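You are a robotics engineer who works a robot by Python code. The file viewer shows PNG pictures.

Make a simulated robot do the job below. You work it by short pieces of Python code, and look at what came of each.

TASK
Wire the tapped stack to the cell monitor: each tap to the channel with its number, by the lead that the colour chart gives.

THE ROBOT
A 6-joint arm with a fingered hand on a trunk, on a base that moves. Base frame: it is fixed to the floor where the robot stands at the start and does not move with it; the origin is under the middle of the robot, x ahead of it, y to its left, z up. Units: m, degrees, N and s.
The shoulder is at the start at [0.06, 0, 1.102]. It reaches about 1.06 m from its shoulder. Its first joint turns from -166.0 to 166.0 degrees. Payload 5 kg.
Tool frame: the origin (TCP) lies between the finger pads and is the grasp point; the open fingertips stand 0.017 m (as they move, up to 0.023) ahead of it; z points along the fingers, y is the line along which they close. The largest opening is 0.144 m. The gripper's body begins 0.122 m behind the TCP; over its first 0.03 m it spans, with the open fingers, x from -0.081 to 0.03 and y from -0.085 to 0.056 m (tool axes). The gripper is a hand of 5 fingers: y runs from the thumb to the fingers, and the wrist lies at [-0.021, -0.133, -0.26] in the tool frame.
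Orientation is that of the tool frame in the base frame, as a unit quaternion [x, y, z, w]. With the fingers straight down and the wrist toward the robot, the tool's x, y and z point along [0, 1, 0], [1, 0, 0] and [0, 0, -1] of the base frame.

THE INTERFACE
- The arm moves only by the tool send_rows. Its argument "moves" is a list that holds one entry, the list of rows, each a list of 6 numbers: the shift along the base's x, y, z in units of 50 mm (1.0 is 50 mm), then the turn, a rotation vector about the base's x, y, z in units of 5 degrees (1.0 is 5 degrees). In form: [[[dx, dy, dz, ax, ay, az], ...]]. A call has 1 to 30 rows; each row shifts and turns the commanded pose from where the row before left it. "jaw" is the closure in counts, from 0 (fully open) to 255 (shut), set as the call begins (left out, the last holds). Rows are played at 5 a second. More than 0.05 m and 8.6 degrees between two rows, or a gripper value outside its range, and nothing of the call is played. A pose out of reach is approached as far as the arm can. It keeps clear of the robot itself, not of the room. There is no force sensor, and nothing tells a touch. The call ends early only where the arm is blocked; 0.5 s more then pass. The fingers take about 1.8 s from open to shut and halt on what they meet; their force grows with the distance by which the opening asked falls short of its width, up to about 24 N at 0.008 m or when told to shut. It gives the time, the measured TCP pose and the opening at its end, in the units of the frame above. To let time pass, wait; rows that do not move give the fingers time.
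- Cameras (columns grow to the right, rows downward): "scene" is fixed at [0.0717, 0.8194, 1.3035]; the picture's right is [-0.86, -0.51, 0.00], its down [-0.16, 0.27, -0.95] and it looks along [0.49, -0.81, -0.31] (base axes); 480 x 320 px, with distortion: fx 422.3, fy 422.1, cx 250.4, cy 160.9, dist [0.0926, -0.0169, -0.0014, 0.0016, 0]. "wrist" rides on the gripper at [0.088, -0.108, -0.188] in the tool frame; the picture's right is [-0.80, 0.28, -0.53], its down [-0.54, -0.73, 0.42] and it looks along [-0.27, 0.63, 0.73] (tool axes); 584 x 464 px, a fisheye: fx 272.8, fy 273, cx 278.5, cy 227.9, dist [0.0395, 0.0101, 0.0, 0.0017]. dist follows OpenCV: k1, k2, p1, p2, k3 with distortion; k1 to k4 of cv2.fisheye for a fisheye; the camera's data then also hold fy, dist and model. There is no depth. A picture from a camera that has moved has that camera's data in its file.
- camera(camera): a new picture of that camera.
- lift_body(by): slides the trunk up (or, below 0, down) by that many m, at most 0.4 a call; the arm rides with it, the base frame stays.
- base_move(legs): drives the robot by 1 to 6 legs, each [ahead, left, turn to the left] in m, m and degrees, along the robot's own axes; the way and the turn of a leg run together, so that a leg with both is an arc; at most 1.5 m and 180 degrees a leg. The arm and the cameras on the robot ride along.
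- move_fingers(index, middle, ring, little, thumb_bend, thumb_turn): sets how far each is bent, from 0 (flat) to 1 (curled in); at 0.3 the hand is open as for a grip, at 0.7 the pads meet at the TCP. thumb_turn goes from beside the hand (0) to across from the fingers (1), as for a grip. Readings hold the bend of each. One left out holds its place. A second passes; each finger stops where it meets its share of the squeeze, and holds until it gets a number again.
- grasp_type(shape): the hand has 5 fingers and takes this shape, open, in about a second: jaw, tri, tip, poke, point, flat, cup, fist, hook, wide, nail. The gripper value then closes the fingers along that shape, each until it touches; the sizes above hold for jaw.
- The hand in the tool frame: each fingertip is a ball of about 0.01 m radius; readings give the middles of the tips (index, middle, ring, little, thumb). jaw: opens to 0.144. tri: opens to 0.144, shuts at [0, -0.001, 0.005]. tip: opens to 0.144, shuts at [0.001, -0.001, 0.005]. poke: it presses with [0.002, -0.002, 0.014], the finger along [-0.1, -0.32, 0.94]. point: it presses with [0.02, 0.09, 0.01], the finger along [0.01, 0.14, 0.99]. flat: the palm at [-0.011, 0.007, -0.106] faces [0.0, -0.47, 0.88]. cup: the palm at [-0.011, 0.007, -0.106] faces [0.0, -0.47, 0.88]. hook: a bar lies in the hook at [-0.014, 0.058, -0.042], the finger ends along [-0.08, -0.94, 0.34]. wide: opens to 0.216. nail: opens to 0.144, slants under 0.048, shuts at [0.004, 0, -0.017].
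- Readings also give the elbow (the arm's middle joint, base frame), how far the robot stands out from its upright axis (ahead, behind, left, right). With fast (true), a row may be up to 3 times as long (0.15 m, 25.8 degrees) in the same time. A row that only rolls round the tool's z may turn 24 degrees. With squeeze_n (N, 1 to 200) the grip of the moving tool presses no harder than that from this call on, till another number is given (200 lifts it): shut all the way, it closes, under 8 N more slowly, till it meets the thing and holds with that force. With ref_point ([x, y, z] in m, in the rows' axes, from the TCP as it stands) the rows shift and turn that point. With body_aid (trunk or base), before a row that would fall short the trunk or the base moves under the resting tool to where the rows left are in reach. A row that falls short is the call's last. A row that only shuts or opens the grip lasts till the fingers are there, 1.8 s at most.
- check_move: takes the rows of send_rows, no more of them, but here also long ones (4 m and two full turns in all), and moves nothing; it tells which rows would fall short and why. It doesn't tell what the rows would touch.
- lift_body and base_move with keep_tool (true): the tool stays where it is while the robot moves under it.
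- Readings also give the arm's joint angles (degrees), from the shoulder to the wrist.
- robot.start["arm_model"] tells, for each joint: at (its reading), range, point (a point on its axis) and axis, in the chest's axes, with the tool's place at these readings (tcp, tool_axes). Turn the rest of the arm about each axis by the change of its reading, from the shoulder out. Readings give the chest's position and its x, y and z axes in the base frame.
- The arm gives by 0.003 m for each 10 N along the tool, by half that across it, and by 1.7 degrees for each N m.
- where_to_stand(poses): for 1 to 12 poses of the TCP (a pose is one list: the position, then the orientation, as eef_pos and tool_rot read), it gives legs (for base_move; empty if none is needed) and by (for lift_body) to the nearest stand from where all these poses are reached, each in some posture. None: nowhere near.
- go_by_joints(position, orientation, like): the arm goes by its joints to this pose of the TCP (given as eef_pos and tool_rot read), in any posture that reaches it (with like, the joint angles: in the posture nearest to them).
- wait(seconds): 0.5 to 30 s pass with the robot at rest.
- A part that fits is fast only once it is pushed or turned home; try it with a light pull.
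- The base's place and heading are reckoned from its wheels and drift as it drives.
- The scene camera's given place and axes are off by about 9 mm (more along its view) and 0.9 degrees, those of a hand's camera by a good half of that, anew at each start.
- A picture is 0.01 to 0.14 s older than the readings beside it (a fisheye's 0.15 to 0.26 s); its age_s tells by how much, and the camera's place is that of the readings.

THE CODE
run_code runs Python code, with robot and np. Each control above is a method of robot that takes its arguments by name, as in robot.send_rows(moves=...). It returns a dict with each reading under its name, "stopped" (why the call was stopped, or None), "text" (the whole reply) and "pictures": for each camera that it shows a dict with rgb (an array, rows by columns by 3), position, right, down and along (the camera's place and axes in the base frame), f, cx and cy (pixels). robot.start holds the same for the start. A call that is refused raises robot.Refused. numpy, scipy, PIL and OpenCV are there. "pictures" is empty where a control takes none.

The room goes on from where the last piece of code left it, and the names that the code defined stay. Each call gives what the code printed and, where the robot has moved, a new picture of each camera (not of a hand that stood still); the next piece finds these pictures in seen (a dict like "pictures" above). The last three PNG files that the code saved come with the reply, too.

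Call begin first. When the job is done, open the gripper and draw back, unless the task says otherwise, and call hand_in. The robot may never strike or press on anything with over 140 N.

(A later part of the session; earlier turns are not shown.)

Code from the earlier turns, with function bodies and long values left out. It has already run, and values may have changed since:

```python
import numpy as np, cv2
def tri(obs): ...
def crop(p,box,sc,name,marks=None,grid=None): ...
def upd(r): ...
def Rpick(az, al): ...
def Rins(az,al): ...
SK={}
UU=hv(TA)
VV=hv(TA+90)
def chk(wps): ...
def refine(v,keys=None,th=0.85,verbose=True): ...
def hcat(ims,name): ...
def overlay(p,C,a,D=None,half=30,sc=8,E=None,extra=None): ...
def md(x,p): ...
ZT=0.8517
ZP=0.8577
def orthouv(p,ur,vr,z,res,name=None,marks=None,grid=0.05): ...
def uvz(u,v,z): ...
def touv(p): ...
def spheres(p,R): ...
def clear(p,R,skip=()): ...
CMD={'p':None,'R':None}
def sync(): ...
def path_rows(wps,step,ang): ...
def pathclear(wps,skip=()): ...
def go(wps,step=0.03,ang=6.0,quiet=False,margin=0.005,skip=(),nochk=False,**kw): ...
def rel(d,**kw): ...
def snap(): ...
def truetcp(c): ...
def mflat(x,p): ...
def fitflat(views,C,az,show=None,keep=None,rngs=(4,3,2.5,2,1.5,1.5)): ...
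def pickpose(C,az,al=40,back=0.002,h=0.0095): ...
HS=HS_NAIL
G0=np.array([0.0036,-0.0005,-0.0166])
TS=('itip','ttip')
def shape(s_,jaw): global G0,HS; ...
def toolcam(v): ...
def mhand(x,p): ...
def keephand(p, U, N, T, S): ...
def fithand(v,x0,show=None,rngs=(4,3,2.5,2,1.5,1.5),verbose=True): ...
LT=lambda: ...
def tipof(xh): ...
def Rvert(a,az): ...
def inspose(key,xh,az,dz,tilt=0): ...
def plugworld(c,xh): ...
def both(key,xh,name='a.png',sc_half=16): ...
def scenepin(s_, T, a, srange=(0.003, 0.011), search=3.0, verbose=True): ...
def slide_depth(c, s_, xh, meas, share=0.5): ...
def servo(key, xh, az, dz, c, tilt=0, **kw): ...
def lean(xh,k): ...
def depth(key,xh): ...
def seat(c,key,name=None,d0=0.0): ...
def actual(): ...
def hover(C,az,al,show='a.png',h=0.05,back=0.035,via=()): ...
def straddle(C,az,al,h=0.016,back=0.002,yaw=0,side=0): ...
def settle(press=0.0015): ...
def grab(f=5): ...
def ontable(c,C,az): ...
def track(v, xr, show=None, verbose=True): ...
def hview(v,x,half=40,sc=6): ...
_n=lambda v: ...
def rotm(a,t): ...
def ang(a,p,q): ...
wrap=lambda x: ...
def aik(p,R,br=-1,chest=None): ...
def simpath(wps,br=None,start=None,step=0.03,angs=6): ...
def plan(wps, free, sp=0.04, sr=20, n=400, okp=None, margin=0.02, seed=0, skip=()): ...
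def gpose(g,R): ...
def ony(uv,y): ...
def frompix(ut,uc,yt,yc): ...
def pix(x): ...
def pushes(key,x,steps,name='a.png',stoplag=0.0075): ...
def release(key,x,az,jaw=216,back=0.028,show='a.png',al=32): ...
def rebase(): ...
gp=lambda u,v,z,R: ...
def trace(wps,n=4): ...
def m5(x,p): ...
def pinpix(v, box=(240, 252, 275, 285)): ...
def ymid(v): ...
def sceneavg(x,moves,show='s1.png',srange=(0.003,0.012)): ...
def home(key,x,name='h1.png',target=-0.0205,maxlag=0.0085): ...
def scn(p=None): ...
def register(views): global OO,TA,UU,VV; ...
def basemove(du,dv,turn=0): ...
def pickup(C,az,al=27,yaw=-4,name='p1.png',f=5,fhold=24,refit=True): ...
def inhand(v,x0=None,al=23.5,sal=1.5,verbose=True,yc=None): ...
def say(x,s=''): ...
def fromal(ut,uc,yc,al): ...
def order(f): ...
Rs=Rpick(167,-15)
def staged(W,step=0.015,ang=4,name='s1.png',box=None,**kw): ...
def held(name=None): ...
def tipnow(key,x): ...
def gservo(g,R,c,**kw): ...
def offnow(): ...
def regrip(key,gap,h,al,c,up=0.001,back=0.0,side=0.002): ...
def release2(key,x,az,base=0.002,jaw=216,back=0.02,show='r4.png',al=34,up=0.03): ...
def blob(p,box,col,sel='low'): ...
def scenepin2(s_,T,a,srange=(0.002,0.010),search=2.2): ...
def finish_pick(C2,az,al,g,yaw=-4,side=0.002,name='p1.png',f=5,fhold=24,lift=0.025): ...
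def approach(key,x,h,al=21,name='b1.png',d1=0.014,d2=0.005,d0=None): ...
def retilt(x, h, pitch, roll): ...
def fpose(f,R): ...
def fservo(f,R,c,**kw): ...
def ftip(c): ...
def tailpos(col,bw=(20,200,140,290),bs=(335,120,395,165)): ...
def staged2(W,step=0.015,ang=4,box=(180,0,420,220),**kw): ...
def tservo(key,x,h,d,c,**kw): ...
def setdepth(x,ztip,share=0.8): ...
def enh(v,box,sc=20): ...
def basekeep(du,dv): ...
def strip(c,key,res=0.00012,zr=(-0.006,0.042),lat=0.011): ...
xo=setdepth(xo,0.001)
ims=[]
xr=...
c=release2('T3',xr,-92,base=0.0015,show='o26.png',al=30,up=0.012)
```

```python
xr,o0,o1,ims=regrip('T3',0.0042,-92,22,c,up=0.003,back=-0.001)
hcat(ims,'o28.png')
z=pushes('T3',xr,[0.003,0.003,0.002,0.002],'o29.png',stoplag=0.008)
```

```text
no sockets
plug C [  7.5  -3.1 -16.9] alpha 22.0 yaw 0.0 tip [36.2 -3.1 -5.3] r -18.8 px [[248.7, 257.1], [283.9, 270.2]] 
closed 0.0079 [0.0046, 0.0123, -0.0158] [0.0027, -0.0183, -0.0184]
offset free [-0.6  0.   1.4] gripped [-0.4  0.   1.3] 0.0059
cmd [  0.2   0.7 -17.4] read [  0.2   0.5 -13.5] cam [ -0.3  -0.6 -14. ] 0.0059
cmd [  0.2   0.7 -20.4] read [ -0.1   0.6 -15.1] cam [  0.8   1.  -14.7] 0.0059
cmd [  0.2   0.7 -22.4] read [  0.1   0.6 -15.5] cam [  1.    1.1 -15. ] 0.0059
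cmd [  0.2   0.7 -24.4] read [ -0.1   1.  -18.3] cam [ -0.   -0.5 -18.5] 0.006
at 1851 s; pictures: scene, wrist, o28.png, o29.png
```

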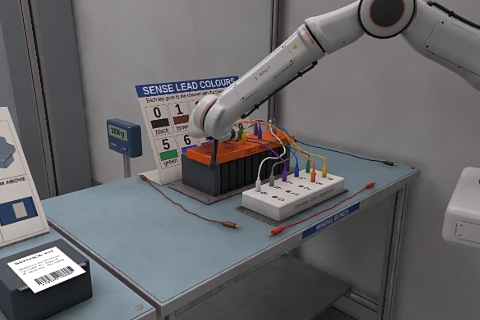

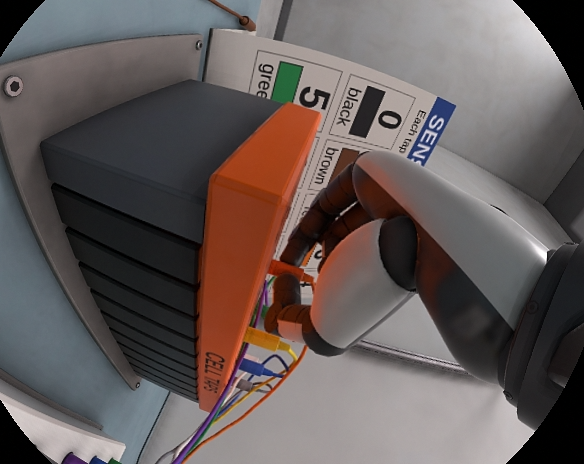

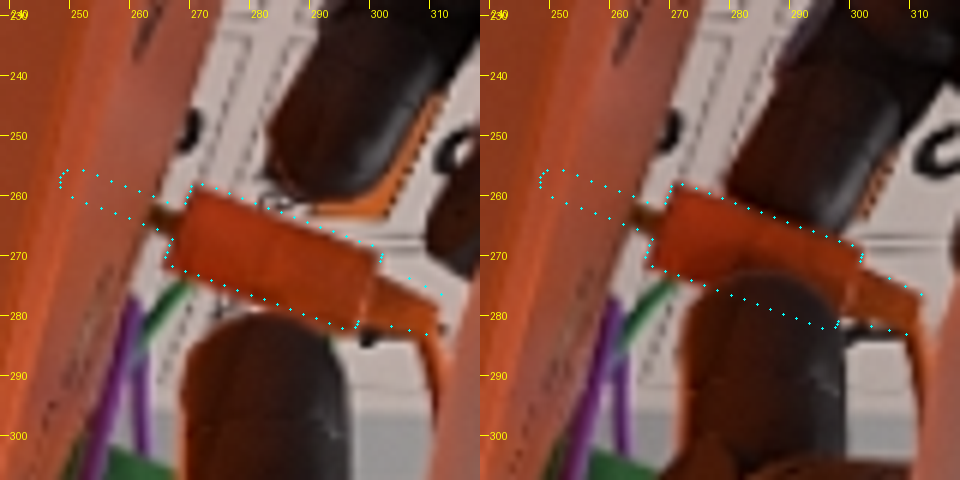

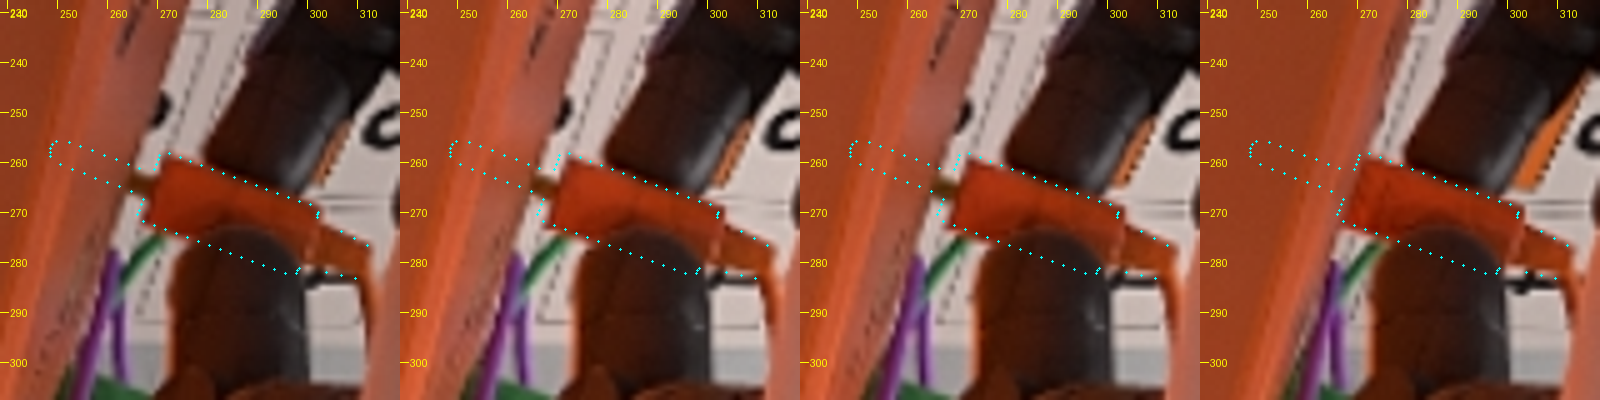

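```python
z=pushes('T3',xr,[0.0015],'o30.png',stoplag=0.011)
c=release2('T3',xr,-92,base=0.0015,show='o31.png',al=34,up=0.03)
hcat([strip(c,k) for k in ['T3','T4','T5','T6']],'o32.png')
```

```text
cmd [  0.2   0.7 -25.9] read [ -0.    1.  -18.5] cam [  0.   -0.4 -18.7] 0.006
cmd [  0.2   0.7 -25.9] read [ -0.    1.  -18.5] cam [  0.1  -0.4 -18.7] 0.006
t 1858.3 uvz [ 0.777  -0.009   1.0315] err [-1.8  0.4 -0.4] deg 0.3 q [ -19.5   47.1   74.9  122.8  -69.5 -115.4] w 0.0231 clr (0.0329, 'cover', 'tip_j')
refine 3 rms 0.06 [-1.  -0.4 -1.2] [-0.02  0.22  0.05]
T3 gap mm -0.9 res 0.24
at 1859 s; pictures: scene, wrist, o30.png, o31.png, o32.png
```

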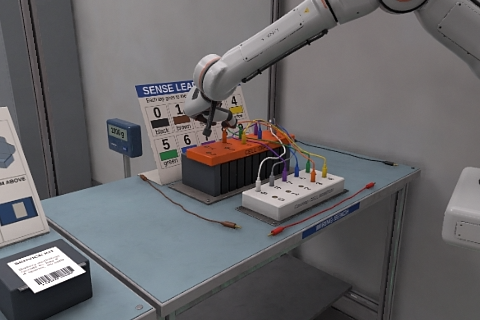

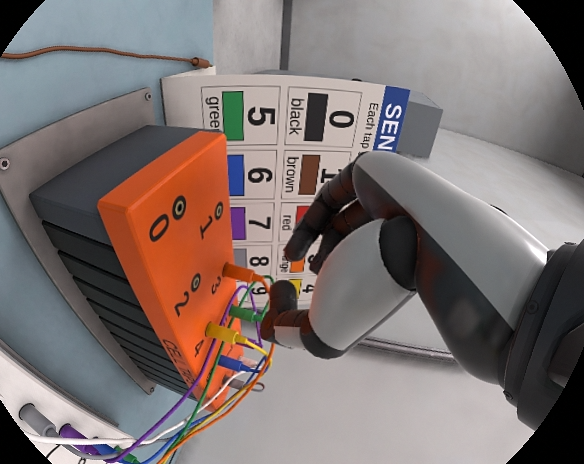

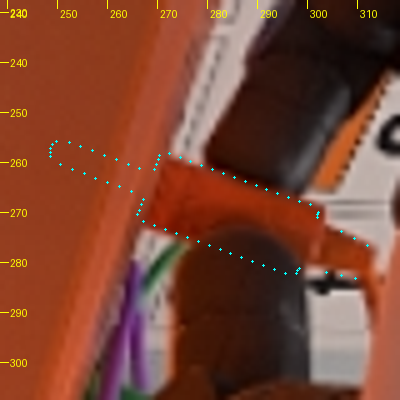

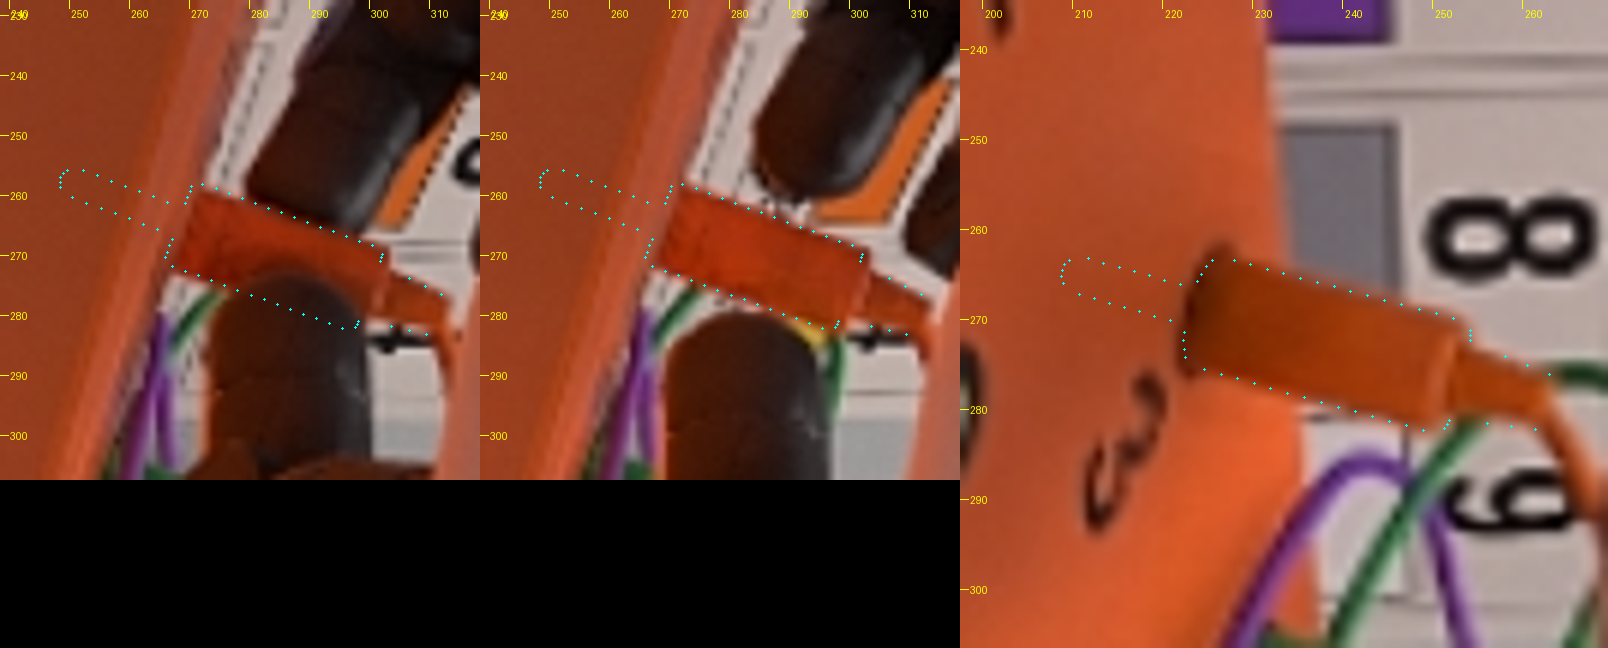

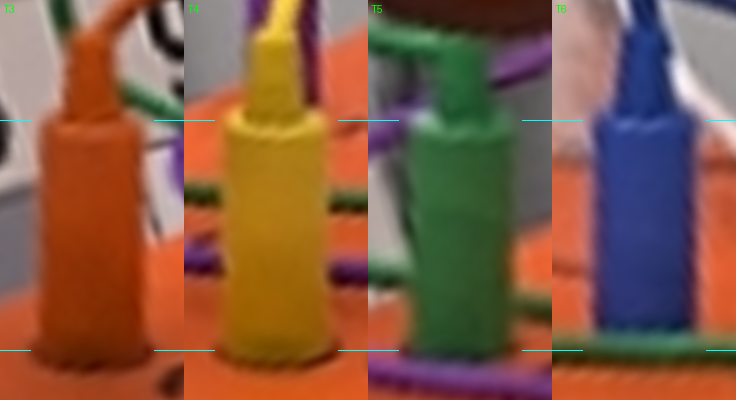

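```python
g=CMD['p']+CMD['R']@G0
W=[gpose(g+[0,0,0.06]+VV*0.015-UU*0.01,Rins(-85,28)),gpose(uvz(0.71,-0.02,1.14),Rins(-48,26)),gpose(uvz(0.70,-0.04,1.14),Rins(-13,26)),gpose(uvz(0.66,-0.04,1.15),Rs)]
print(chk(W),pathclear(W,skip=TS))
go(W,step=0.025,ang=6,skip=TS)
c=refine(snap())
hcat([orthouv(c,(0.66,0.84),(-0.28,0.14),0.978,0.0005,None,grid=0.05),orthouv(c,(0.42,0.65),(-0.28,0.14),0.8957,0.0005,None,grid=0.05)],'r1.png')
for du,dv in [(0,0),(-0.06,0),(-0.1,0)]:
  for az in (-103,-111):
    for al in (24,27):
        p,R=pickpose(uvz(0.449,-0.303,ZP),az,al); q=aik(p-UU*du-VV*dv,R); print(du,az,al,np.round(q),clear(p,R,TS)[:3] if du==0 else '')
```

```text
every row is in reach (0.0679, 'cover', 'idip')
t 1865.0 uvz [ 0.6657 -0.0399  1.1362] err [-2.1  0.1  1.3] deg 0.1 q [  11.4   21.5   86.6 -117.2  -74.7   90.4] w 0.0231 clr (0.0679, 'cover', 'idip')
refine 5 rms 0.04 [-0.3 -0.6  0.1] [ 0.03 -0.    0.08]
0 -103 24 [  12.   43.  104. -174.  -87.   47.] [(0.0058, 'table', 'tip_j'), (0.0282, 'mflange', 'rdip'), (0.0309, 'monitor', 'palm')]
0 -103 27 [  11.   44.  103. -175.  -88.   50.] [(0.0056, 'table', 'tip_j'), (0.0268, 'mflange', 'rdip'), (0.0268, 'monitor', 'palm')]
0 -111 24 [  14.   45.  100. -168.  -91.   51.] [(0.0058, 'table', 'tip_j'), (0.0223, 'mflange', 'rdip'), (0.0265, 'monitor', 'palm')]
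0 -111 27 [  13.   46.  100. -169.  -92.   54.] [(0.0056, 'table', 'tip_j'), (0.0206, 'mflange', 'rdip'), (0.0217, 'monitor', 'palm')]
-0.06 -103 24 [  12.   50.   90. -170.  -96.   48.] 
-0.06 -103 27 [  11.   51.   90. -171.  -96.   51.] 
-0.06 -111 24 [  14.   52.   87. -164. -100.   53.] 
-0.06 -111 27 [  13.   53.   86. -165. -101.   56.] 
-0.1 -103 24 [  12.   55.   80. -167. -102.   49.] 
-0.1 -103 27 [  11.   56.   80. -168. -103.   52.] 
-0.1 -111 24 [  14.   57.   76. -161. -106.   55.] 
-0.1 -111 27 [  13.   58.   75. -162. -108.   58.]
at 1866 s; pictures: scene, wrist, r1.png
```

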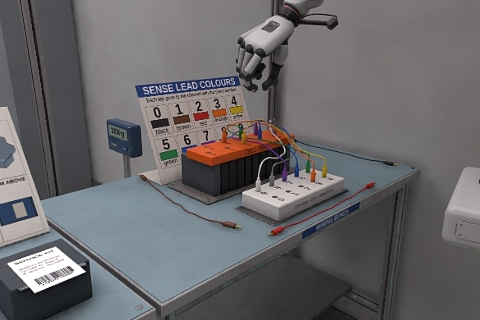

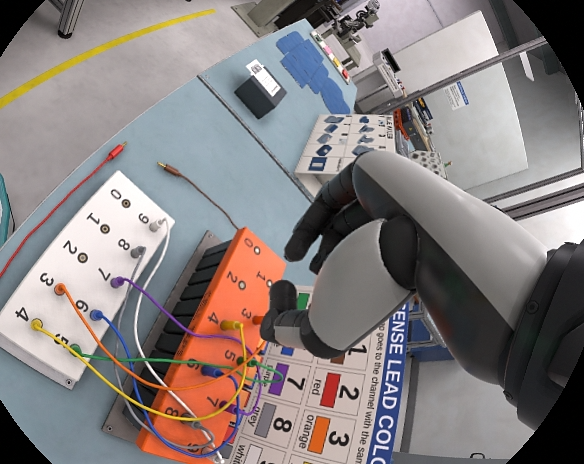

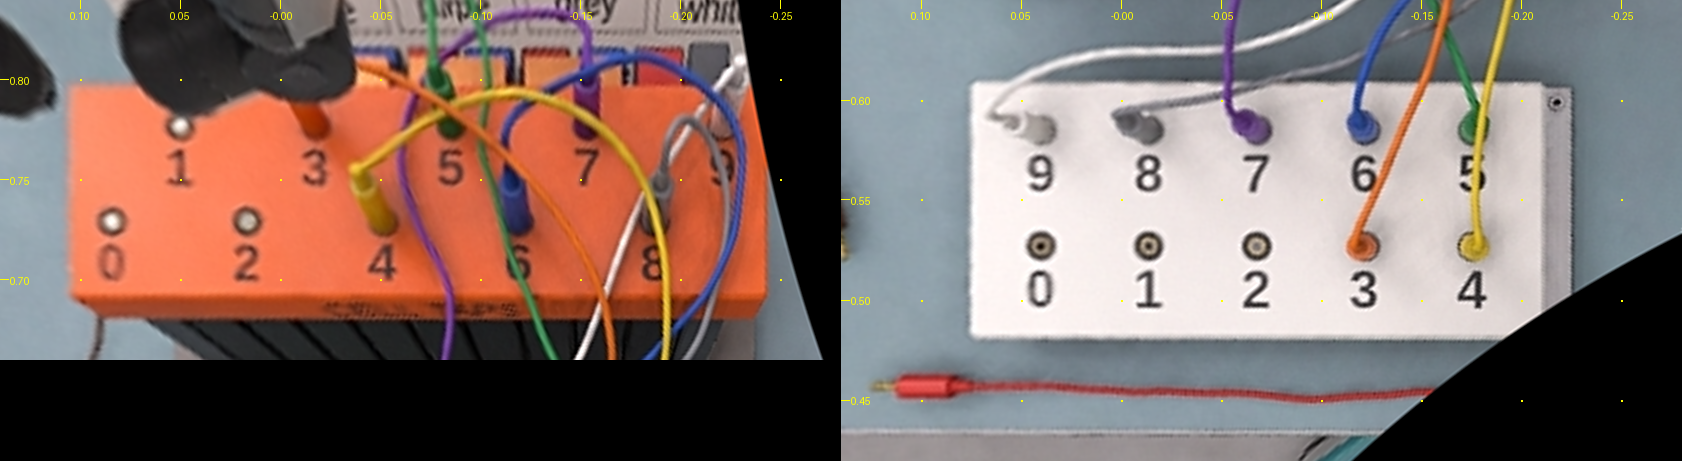

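```python
print(type(HS)); print(HS if len(str(HS))<2500 else str(HS)[:2500])
```

```text
<class 'numpy.ndarray'>
[[ 0.004   0.022  -0.015   0.0095]
 [ 0.003  -0.023  -0.018   0.0095]
 [ 0.005   0.043  -0.024   0.011 ]
 [ 0.009   0.062  -0.05    0.012 ]
 [ 0.018   0.045  -0.095   0.014 ]
 [-0.016   0.047  -0.038   0.012 ]
 [-0.014   0.005  -0.042   0.011 ]
 [-0.041   0.045  -0.047   0.012 ]
 [-0.038   0.005  -0.05    0.011 ]
 [-0.064   0.04   -0.061   0.012 ]
 [-0.068   0.035  -0.105   0.014 ]
 [-0.016   0.047  -0.095   0.013 ]
 [ 0.003  -0.052  -0.026   0.012 ]
 [ 0.008  -0.06   -0.07    0.015 ]
 [ 0.01   -0.05   -0.115   0.022 ]
 [-0.02    0.     -0.125   0.04  ]
 [-0.02   -0.05   -0.155   0.04  ]
 [-0.021  -0.085  -0.19    0.04  ]
 [-0.021  -0.133  -0.26    0.055 ]
 [ 0.09   -0.118  -0.205   0.025 ]
 [ 0.04   -0.1    -0.195   0.012 ]]
at 1866 s; pictures: none, as the robot has not moved
```

```python
PLUGGED=['M3','M4','M5','M6','M7','M8','M9','T3','T4','T5','T6','T7','T8','T9']
def plugclear(p,R,top=0.04,keys=None):
    Pw=p+HS[:,:3]@R.T; out=[]
    for k in (keys or PLUGGED):
        S=SK[k]; zc=np.clip(Pw[:,2],S[2],S[2]+top); d=np.sqrt(((Pw[:,:2]-S[:2])**2).sum(1)+(Pw[:,2]-zc)**2)-HS[:,3]-0.006
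        out.append((round(float(d.min()),4),k,int(d.argmin())))
    return sorted(out)[:2]
for az in (-103,-107,-111):
    for al in (21,24,27):
        p,R=pickpose(uvz(0.449,-0.303,ZP),az,al); print(az,al,plugclear(p,R),plugclear(p,R,0.07),clear(p,R,TS)[1:3],np.round(aik(p+UU*0.1+VV*0.04,R)))
```

```text
-103 21 [(0.0302, 'M4', 16), (0.0558, 'M5', 17)] [(0.0168, 'M4', 16), (0.035, 'M5', 17)] [(0.0299, 'mflange', 'rdip'), (0.0352, 'monitor', 'palm')] [  10.   54.   80. -163. -102.   49.]
-103 24 [(0.0235, 'M4', 16), (0.0493, 'M5', 17)] [(0.0087, 'M4', 17), (0.0286, 'M5', 17)] [(0.0282, 'mflange', 'rdip'), (0.0309, 'monitor', 'palm')] [   8.   55.   80. -164. -103.   52.]
-103 27 [(0.017, 'M4', 16), (0.0431, 'M5', 17)] [(0.0002, 'M4', 17), (0.0227, 'M5', 17)] [(0.0268, 'mflange', 'rdip'), (0.0268, 'monitor', 'palm')] [   8.   56.   79. -165. -104.   55.]
-107 21 [(0.0311, 'M4', 16), (0.0556, 'M5', 17)] [(0.0179, 'M4', 16), (0.0347, 'M5', 17)] [(0.027, 'mflange', 'rdip'), (0.033, 'monitor', 'palm')] [  10.   55.   79. -160. -104.   52.]
-107 24 [(0.0241, 'M4', 16), (0.0483, 'M5', 17)] [(0.0113, 'M4', 16), (0.0273, 'M5', 17)] [(0.0252, 'mflange', 'rdip'), (0.0285, 'monitor', 'palm')] [   9.   56.   78. -161. -105.   55.]
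-107 27 [(0.0171, 'M4', 16), (0.0412, 'M5', 17)] [(0.0051, 'M4', 16), (0.0203, 'M5', 17)] [(0.0236, 'mflange', 'rdip'), (0.0241, 'monitor', 'palm')] [   8.   57.   77. -162. -107.   58.]
-111 21 [(0.0329, 'M4', 16), (0.0564, 'M5', 17)] [(0.02, 'M4', 16), (0.0358, 'M5', 17)] [(0.0243, 'mflange', 'rdip'), (0.0313, 'monitor', 'palm')] [  11.   56.   77. -157. -106.   54.]
-111 24 [(0.0256, 'M4', 16), (0.0486, 'M5', 17)] [(0.0132, 'M4', 16), (0.0276, 'M5', 17)] [(0.0223, 'mflange', 'rdip'), (0.0265, 'monitor', 'palm')] [  10.   57.   76. -158. -107.   58.]
-111 27 [(0.0183, 'M4', 16), (0.0407, 'M5', 17)] [(0.0066, 'M4', 16), (0.0196, 'M5', 17)] [(0.0206, 'mflange', 'rdip'), (0.0217, 'monitor', 'palm')] [   9.   58.   75. -159. -109.   61.]
at 1866 s; pictures: none, as the robot has not moved
```

```python
basemove(-0.10,-0.04); c=refine(snap())
Cr=uvz(0.449,-0.303,ZP)
W=[gpose(uvz(0.50,-0.22,1.12),Rpick(190,5)),gpose(uvz(0.455,-0.30,1.03),Rpick(235,15)),pickpose(Cr,-110,20,h=0.055,back=0.01)]
trace(W,3); print(chk(W),pathclear(W,skip=TS),plugclear(*W[-1],0.07))
```

```text
[-0.1623, -0.2124, -0.6] None base uv [-0.1096 -0.244   0.    ]
refine 3 rms 0.04 [ 0.1 -0.2  1. ] [ 0.07  0.05 -0.04]
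[ 0.54 -0.13  1.14] [  16.   26.   81. -115.  -91.   93.]
[ 0.52 -0.17  1.13] [  19.   31.   75. -112. -107.   96.]
[ 0.5  -0.22  1.12] [  21.   36.   69. -109. -123.  101.]
[ 0.49 -0.25  1.09] [  20.   41.   66. -112. -131.   95.]
[ 0.47 -0.27  1.06] [  18.   43.   68. -120. -135.   85.]
[ 0.45 -0.3   1.03] [  16.   43.   72. -133. -131.   71.]
[ 0.45 -0.3   0.99] [  15.   45.   75. -141. -124.   64.]
[ 0.45 -0.3   0.95] [  13.   48.   77. -148. -117.   59.]
[ 0.45 -0.29  0.91] [  11.   51.   78. -154. -110.   55.]
every row is in reach (0.0439, 'monitor', 'rdip') [(0.0392, 'M4', 16), (0.0671, 'M5', 16)]
at 1868 s; pictures: scene, wrist
```

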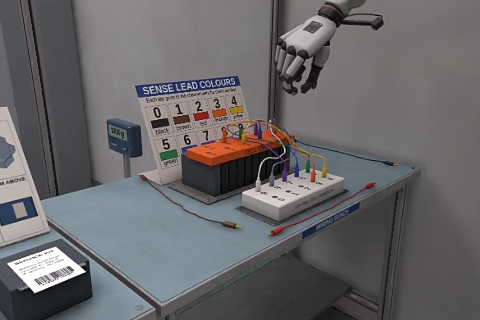

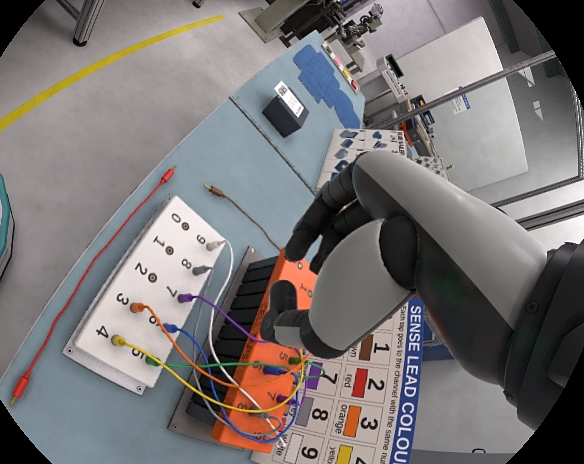

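```python
go(W[:2],step=0.025,ang=6,skip=TS); c=refine(snap()); Cr,azr=fitflat([c],Cr,-103,'r2.png')[:2]
go([pickpose(Cr,azr-5,22,h=0.055,back=0.018)],step=0.015,ang=4,skip=TS); c=refine(snap()); Cr,azr=fitflat([c],Cr,azr,'r3.png')[:2]
```

```text
t 1871.7 uvz [ 0.4567 -0.3016  1.0117] err [ 2.1 -1.6 -1.3] deg 0.2 q [  16.5   43.8   71.3 -132.2 -131.7   71.4] w 0.0231 clr (0.1508, 'monitor', 'rdip')
refine 1 rms 0.01 [ 0.3  0.  -0.2] [-0.03  0.14 -0.04]
flat fit uv [ 0.4484 -0.304   0.8577] az -103.4 med res 0.10
t 1874.6 uvz [ 0.4491 -0.2897  0.8883] err [-0.4 -0.7 -1.7] deg 0.1 q [   9.    51.8   78.1 -155.6 -110.8   56.5] w 0.0231 clr (0.0402, 'monitor', 'rdip')
no sockets
flat fit uv [ 0.4482 -0.305   0.8577] az -103.7 med res 0.10
at 1875 s; pictures: scene, wrist, r2.png, r3.png
```

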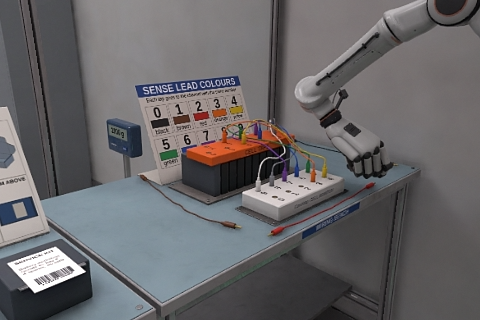

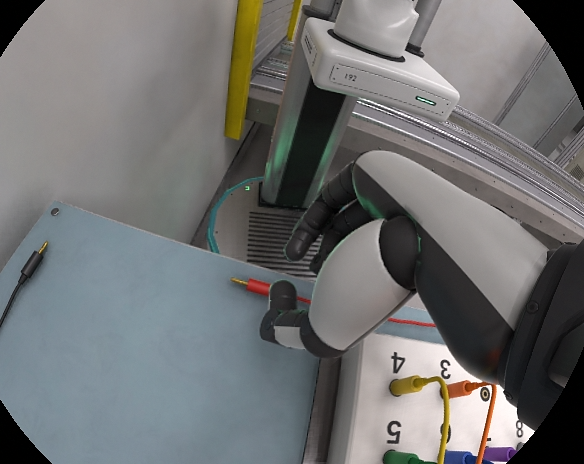

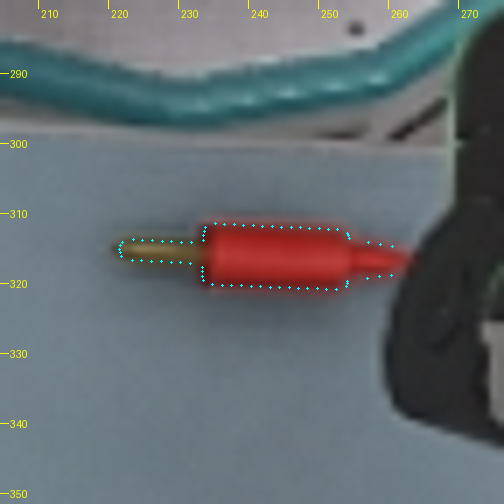

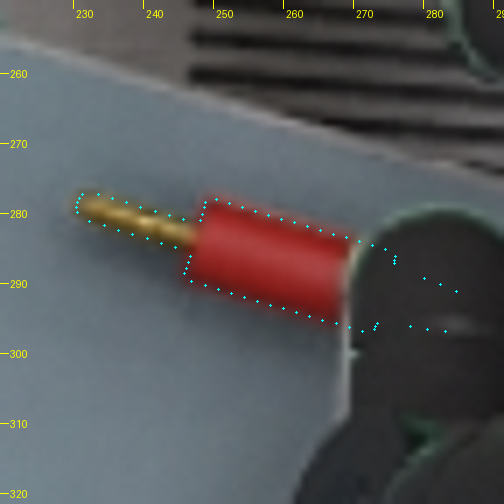

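```python
xr=pickup(Cr,azr,23,yaw=-4,name='r4.png')
```

```text
straddle: G-plug along,side,height mm [ 0.   1.1 16.6]
flat fit uv [ 0.4479 -0.3057  0.8577] az -103.4 med res 0.14
G height 15.8 -> 9.8
closed 0.0075 [0.0049, 0.0115, -0.0148] [0.0041, -0.0173, -0.0178]
t 1884.7 uvz [ 0.4454 -0.3042  0.8683] err [-0.2  1.  -0.6] deg 0.4 q [   9.8   53.3   79.  -159.  -107.2   55. ] w 0.0068 clr (0.0176, 'table', 'tip_j')
plug C [  3.1  -2.3 -11.2] alpha 23.4 yaw -4.0 tip [31.4 -4.5  1. ] r -11.1 px [[249.5, 263.8], [284.7, 274.0]] res 0.17 w 0.0068
at 1885 s; pictures: scene, wrist, r4.png
```

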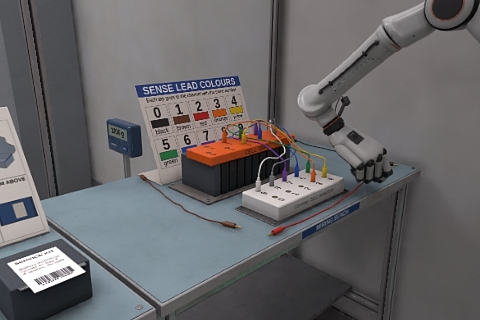

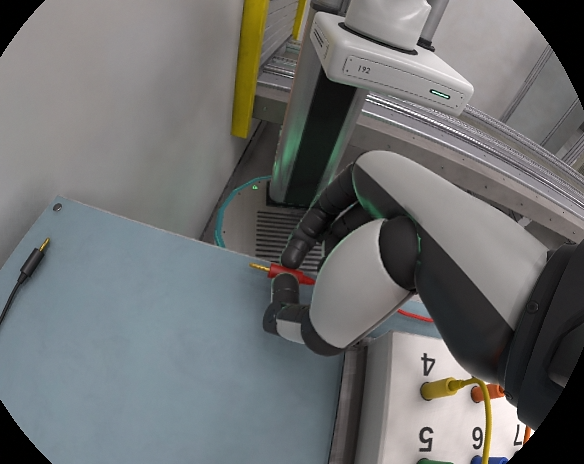

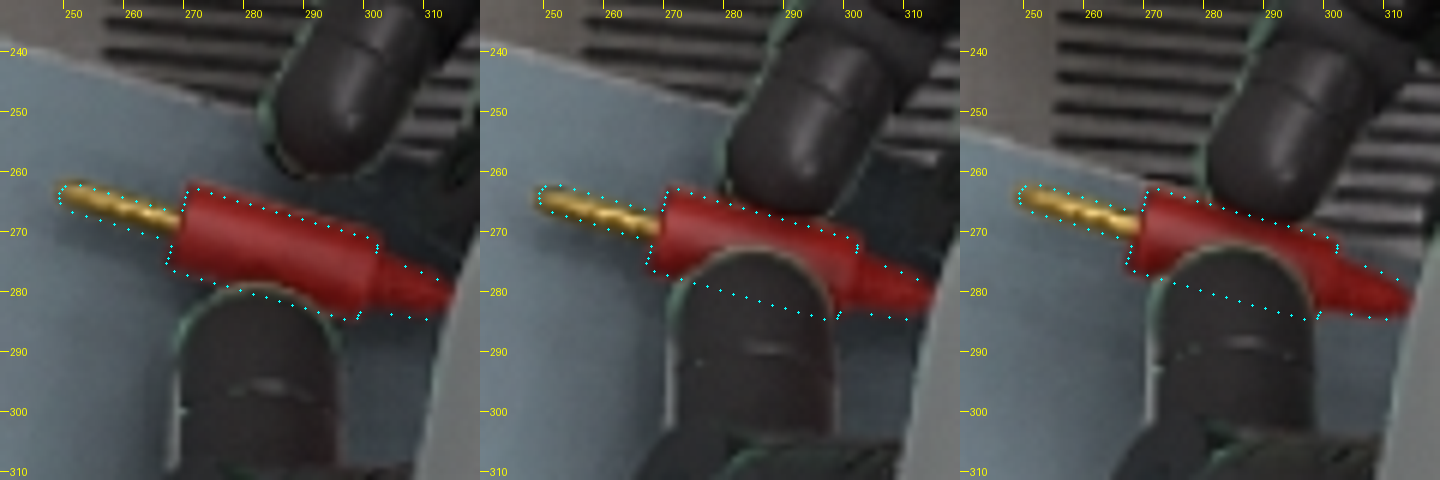

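```python
W=[gpose(uvz(0.452,-0.268,0.985),Rpick(-112,12)),gpose(uvz(0.455,-0.20,1.10),Rpick(-125,-5)),gpose(uvz(0.452,-0.105,1.185),Rpick(-145,-22)),gpose(uvz(0.445,0.0,1.235),Rpick(-165,-36)),gpose(uvz(0.44,0.02,1.32),Rpick(-180,-42)),gpose(uvz(0.47,-0.02,1.41),Rins(-12,44))]
trace(W,2); print(chk(W),pathclear(W,skip=TS))
```

```text
[ 0.45 -0.29  0.94] [  11.   48.   79. -151. -113.   54.]
[ 0.45 -0.27  0.98] [  12.   43.   78. -143. -120.   55.]
[ 0.45 -0.23  1.04] [  13.   38.   77. -129. -126.   60.]
[ 0.45 -0.2   1.1 ] [  15.   33.   76. -116. -132.   66.]
[ 0.45 -0.15  1.14] [  15.   26.   81. -109. -124.   67.]
[ 0.45 -0.1   1.18] [  15.   18.   88. -104. -114.   66.]
[ 0.45 -0.05  1.21] [  11.    9.   97. -104.  -98.   63.]
[0.44 0.   1.24] [   6.    1.  105. -105.  -80.   60.]
[0.44 0.01 1.28] [   4.   -6.  107. -108.  -72.   65.]
[0.44 0.02 1.32] [   0.  -11.  107. -114.  -63.   73.]
[ 0.45 -0.    1.37] [   1.  -12.  103. -119.  -61.   80.]
[ 0.47 -0.02  1.41] [   2.  -12.   97. -125.  -60.   88.]
every row is in reach (0.0456, 'monitor', 'rdip')
at 1885 s; pictures: scene, wrist
```

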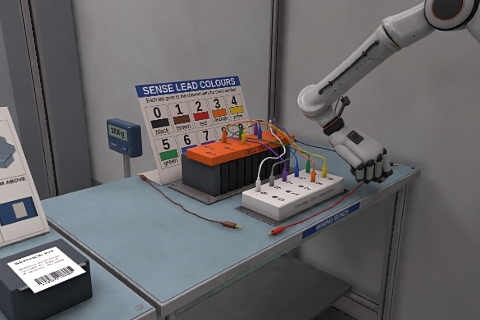

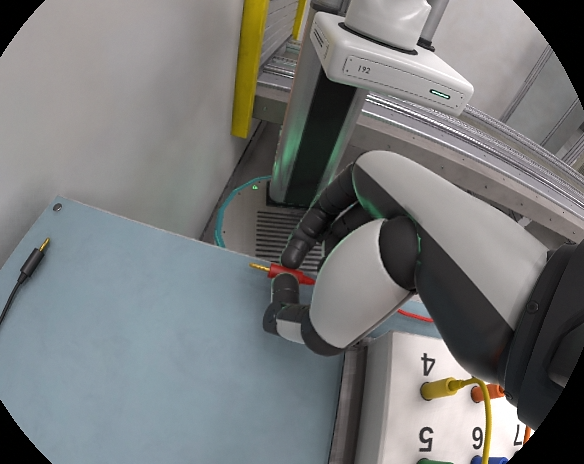

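```python
staged(W[:4],step=0.015,ang=3,name='r5.png')
```

```text
t 1887.4 uvz [ 0.4526 -0.2669  0.9674] err [ 1.3  0.7 -0.6] deg 0.4 q [  11.5   43.5   77.8 -142.7 -119.6   55.5] w 0.0046 clr (0.0456, 'monitor', 'rdip')
t 1890.0 uvz [ 0.4567 -0.1948  1.0795] err [ 0.4  0.3 -4.3] deg 0.1 q [  14.4   33.7   75.5 -115.6 -131.5   65.9] w 0.0042 clr (0.1148, 'monitor', 'tip_j')
t 1892.3 uvz [ 0.4588 -0.0971  1.1693] err [ 0.9  0.2 -1.7] deg 0.4 q [  14.4   18.6   87.  -104.2 -114.2   66.6] w 0.0044 clr (0.214, 'monitor', 'tip_j')
t 1895.7 uvz [0.4558 0.0079 1.2229] err [ 0.2  1.4 -0.8] deg 0.2 q [   6.2    1.2  104.8 -104.7  -79.6   60.2] w 0.0044 clr (0.2945, 'monitor', 'tip_j')
at 1896 s; pictures: scene, wrist, r5.png
```

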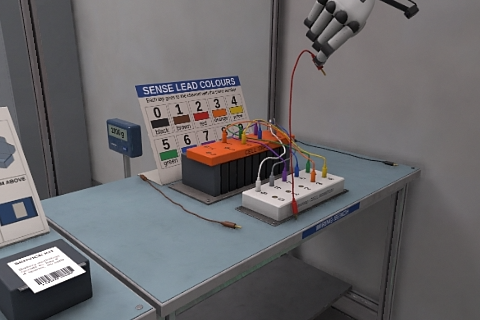

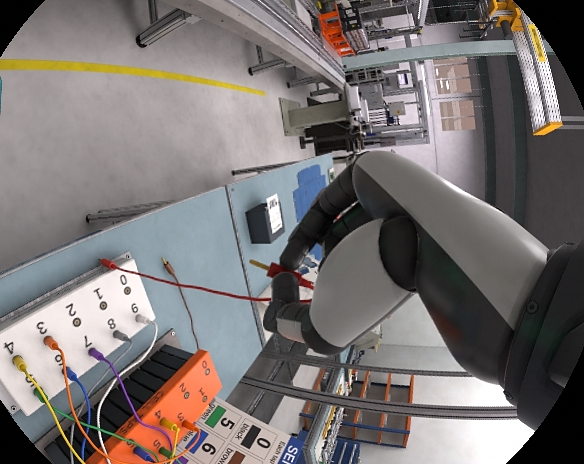

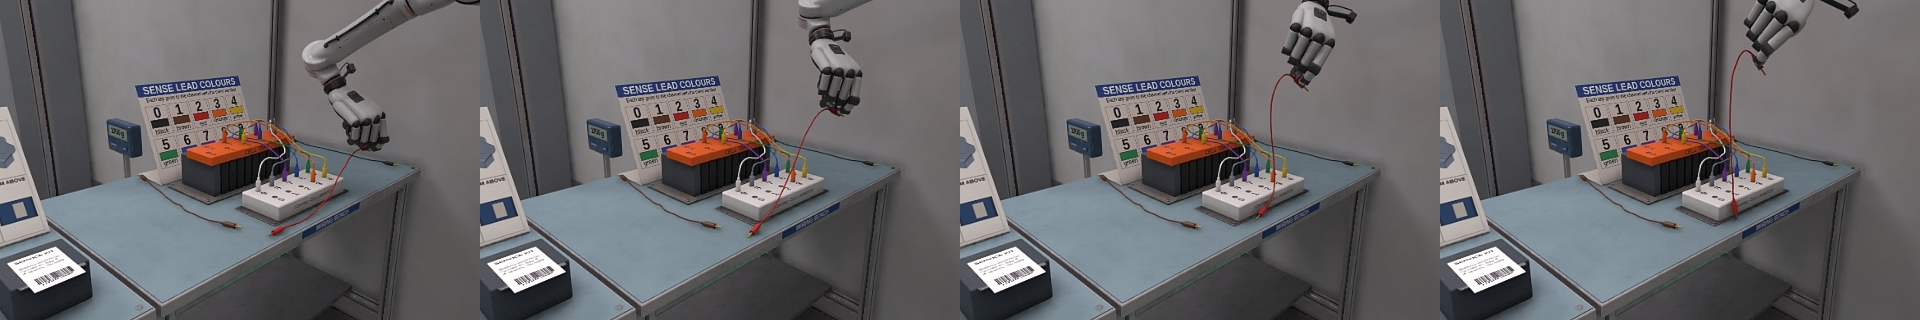

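```python
W2=[gpose(uvz(0.44,0.005,1.33),Rpick(-172,-40)),gpose(uvz(0.46,-0.04,1.39),Rins(-12,44)),gpose(uvz(0.46,-0.20,1.39),Rins(-15,44)),gpose(uvz(0.455,-0.335,1.36),Rins(-22,42)),gpose(uvz(0.455,-0.335,1.27),Rins(-22,42))]
trace(W2,2); print(chk(W2),pathclear(W2,skip=TS))
staged(W2[:1],step=0.012,ang=3,name=None); upd(robot.wait(seconds=1.5))
staged(W2[1:],step=0.012,ang=3,name='r6.png'); upd(robot.wait(seconds=3))
v=snap(); s_=scn(); hcat([crop(s_,(320,110,420,200),6,None,grid=10),crop(v,(20,170,180,310),4,None,grid=10)],'r7.png')
```

```text
[0.44 0.   1.28] [   6.   -3.  103. -106.  -79.   66.]
[0.44 0.01 1.33] [   5.   -7.  101. -108.  -78.   72.]
[ 0.45 -0.02  1.36] [   5.  -11.  102. -113.  -69.   76.]
[ 0.46 -0.04  1.39] [   5.  -15.  102. -121.  -60.   83.]
[ 0.46 -0.12  1.39] [  17.  -16.  103. -113.  -70.   76.]
[ 0.46 -0.2   1.39] [  29.  -14.  102. -105.  -80.   72.]
[ 0.46 -0.27  1.38] [  38.  -13.  104. -101.  -83.   66.]
[ 0.45 -0.33  1.36] [ 47. -11. 104. -98. -85.  61.]
[ 0.45 -0.33  1.32] [ 47. -11. 110. -98. -81.  54.]
[ 0.45 -0.33  1.27] [ 47. -10. 115. -97. -77.  47.]
every row is in reach (0.1241, 'wall', 'wrist')
t 1898.1 uvz [0.4531 0.0112 1.3201] err [0.9 0.7 0.5] deg 0.2 q [   4.4   -6.2  100.5 -107.9  -77.3   71.6] w 0.0045 clr (0.3159, 'wall', 'fore')
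t 1903.1 uvz [ 0.4737 -0.0388  1.3824] err [-0.7  0.6  1.3] deg 0.2 q [   4.6  -14.5  102.  -121.5  -60.4   82.7] w 0.0044 clr (0.3086, 'wall', 'fore')
t 1907.6 uvz [ 0.4753 -0.2012  1.3807] err [ 0.5 -1.4 -0.4] deg 0.3 q [  29.1  -13.8  101.6 -105.4  -79.6   71.6] w 0.0044 clr (0.2374, 'wall', 'wrist')
t 1911.9 uvz [ 0.4697 -0.3384  1.3513] err [-0.3 -1.7 -0.3] deg 0.1 q [ 46.3 -10.4 103.2 -98.7 -85.   61.7] w 0.0044 clr (0.1241, 'wall', 'wrist')
t 1915.2 uvz [ 0.4712 -0.3379  1.2603] err [ 1.3 -1.5 -1.3] deg 0.2 q [ 46.3  -9.4 115.  -97.4 -76.6  46.8] w 0.0044 clr (0.1241, 'wall', 'wrist')
at 1920 s; pictures: scene, wrist, r6.png, r7.png
```

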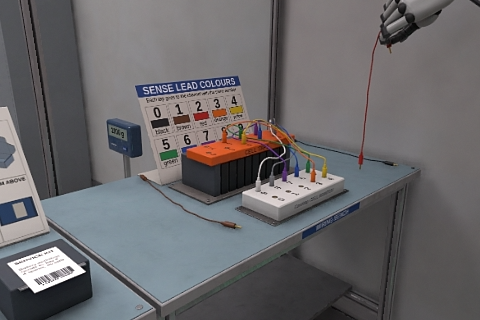

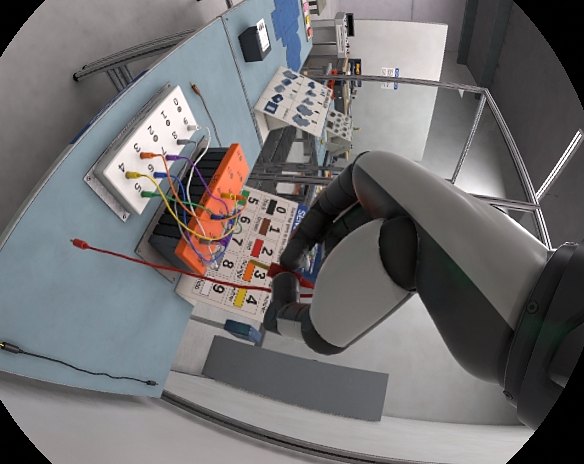

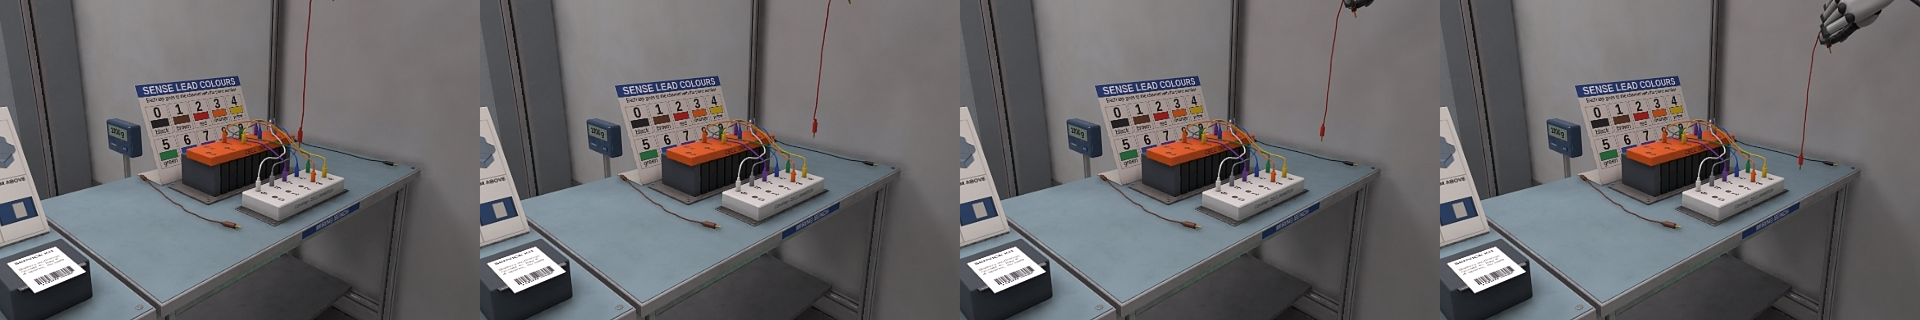

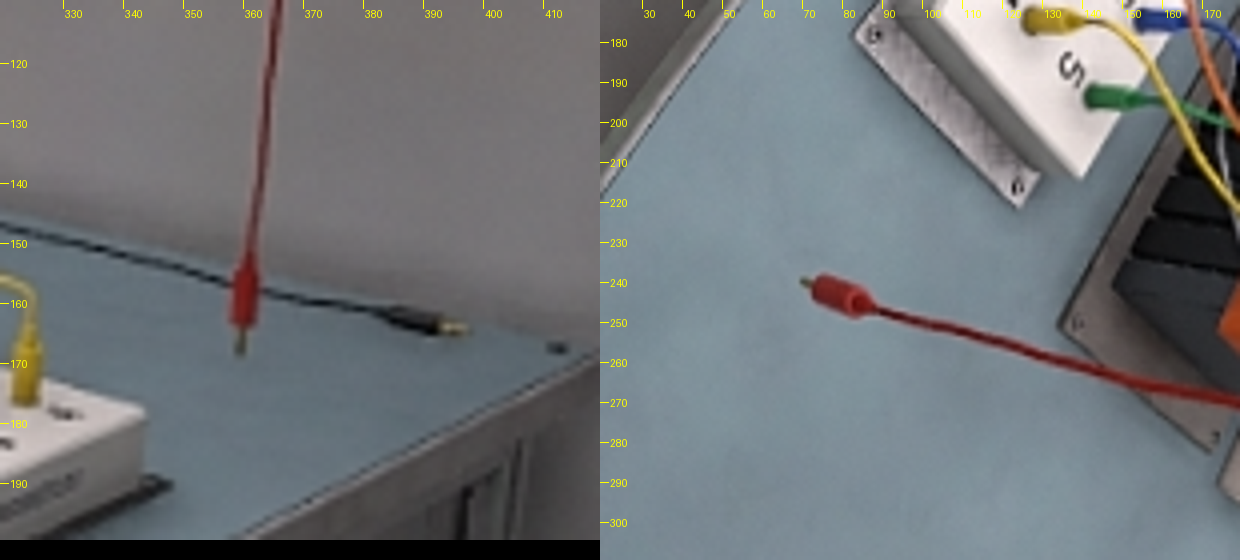

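```python
c=refine(v,verbose=False)
P,e=tri([(c,(69.6,239.7)),(s_,(359.4,168.6))]); print(np.round(touv(P),4),e, 'height',P[2]-ZT)
d=uvz(0.495,-0.335,ZT+0.016)-P
rel(d,step=0.004,skip=TS,quiet=True); upd(robot.wait(seconds=2))
rel([0,0,-0.017],step=0.004,skip=TS,quiet=True); i1=crop(scn(),(320,110,420,200),5,None)
rel(UU*0.03-[0,0,0.025],step=0.005,skip=TS,quiet=True); i2=crop(scn(),(320,110,420,200),5,None)
rel(UU*0.04-[0,0,0.045],step=0.006,skip=TS); i3=crop(scn(),(320,110,420,200),5,None); held()
hcat([i1,i2,i3],'r8.png')
```

```text
[ 0.506  -0.3403  0.8854] [array([0.8, 0.2]), array([0.4, 0.3])] height 0.033669708269375986
t 1930.5 uvz [ 0.5285 -0.3296  1.1564] err [ 0.2  1.9 -0.5] deg 0.3 q [ 41.3   3.2 117.  -93.1 -64.   29.6] w 0.0044 clr (0.1294, 'wall', 'wrist')
at 1931 s; pictures: scene, wrist, r8.png
```

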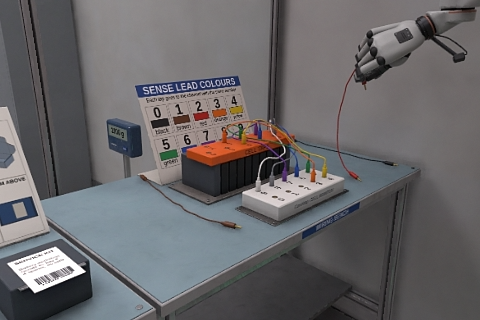

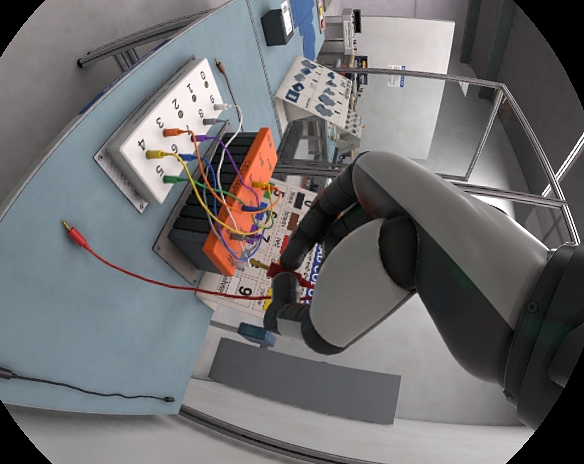

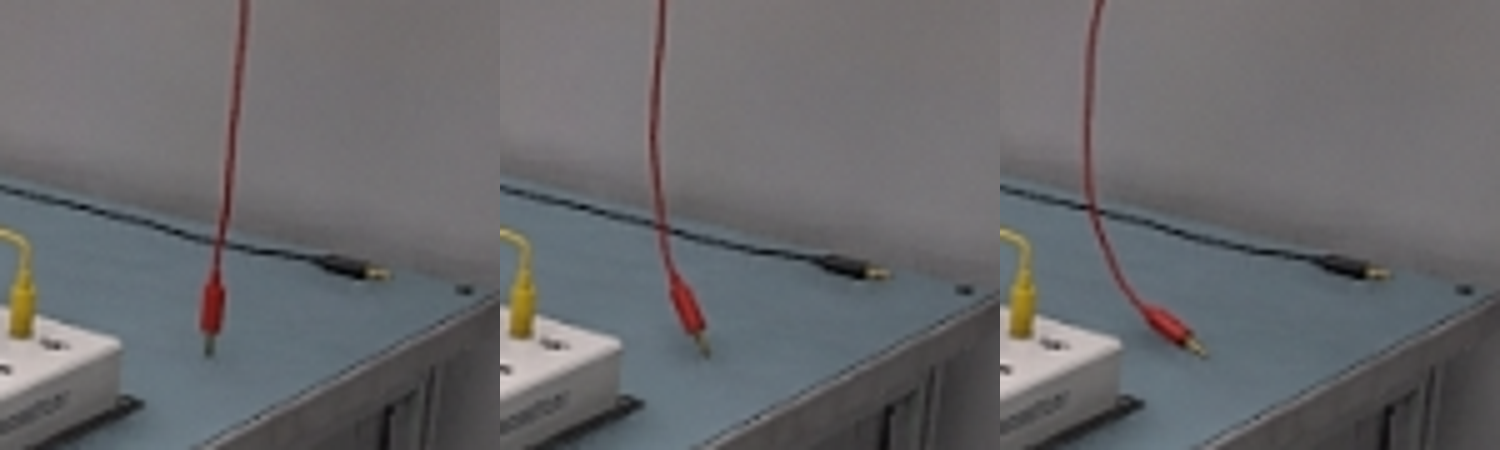

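```python
basekeep(0.105,0.02); held()
W=[gpose(uvz(0.64,-0.35,1.09),Rins(-22,46)),gpose(uvz(0.76,-0.37,0.99),Rins(-22,50)),gpose(uvz(0.835,-0.385,0.92),Rins(-22,54)),gpose(uvz(0.85,-0.385,0.885),Rins(-22,54))]
trace(W,2); print(chk(W),pathclear(W,skip=TS),clear(*W[-1])[:5])
xr=inhand(snap(),xr,al=21)
p,R=W[-1]; print('tip height',(p+R@tipof(xr)[0])[2]-ZT)
```

```text
[-0.0528, -0.2149, -0.4] None base uv [-0.0024 -0.2214  0.    ]
[ 0.58 -0.34  1.13] [ 48.   4. 122. -92. -68.  25.]
[ 0.64 -0.35  1.09] [ 44.  16. 112. -93. -65.  25.]
[ 0.7  -0.36  1.04] [ 41.  28. 100. -94. -62.  26.]
[ 0.76 -0.37  0.99] [ 39.  41.  86. -96. -61.  30.]
[ 0.8  -0.38  0.96] [ 38.  50.  75. -99. -62.  36.]
[ 0.83 -0.38  0.92] [  37.   60.   60. -102.  -64.   44.]
[ 0.84 -0.38  0.9 ] [  37.   63.   57. -102.  -64.   44.]
[ 0.85 -0.38  0.88] [  37.   67.   54. -103.  -64.   44.]
every row is in reach (0.0275, 'table', 'idip') [(0.0223, 'table', 'itip'), (0.0429, 'chart1', 'ipip'), (0.0539, 'chart2', 'rpip'), (0.059, 'plate', 'ipip'), (0.0678, 'wall', 'wrist')]
plug C [ 3.2 -1.7 -8.7] alpha 21.1 yaw 2.8 tip [32.  -0.2  2.4] r -10.0 px [[249.9, 260.0], [283.2, 274.3]] res 0.21 w 0.0045
tip height 0.0011949010656852055
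at 1934 s; pictures: scene, wrist
```

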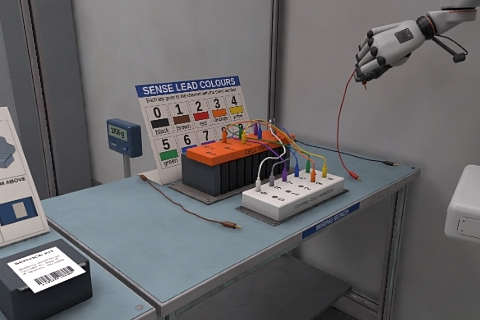

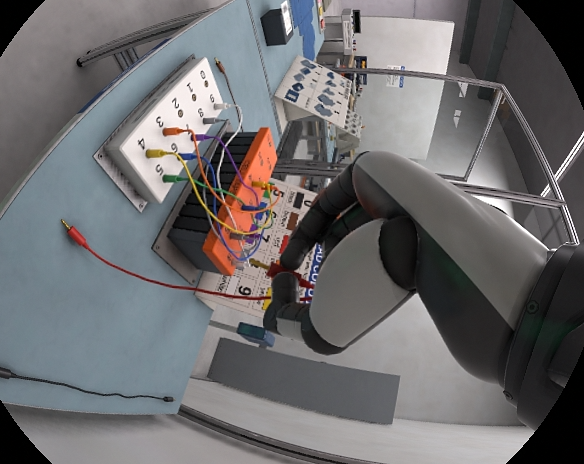

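```python
ims=staged2(W[:3],step=0.012,ang=3,box=(230,30,430,200)); hcat(ims,'r9.png')
```

```text
w 0.0045 w 0.0045 w 0.0045
at 1944 s; pictures: scene, wrist, r9.png
```

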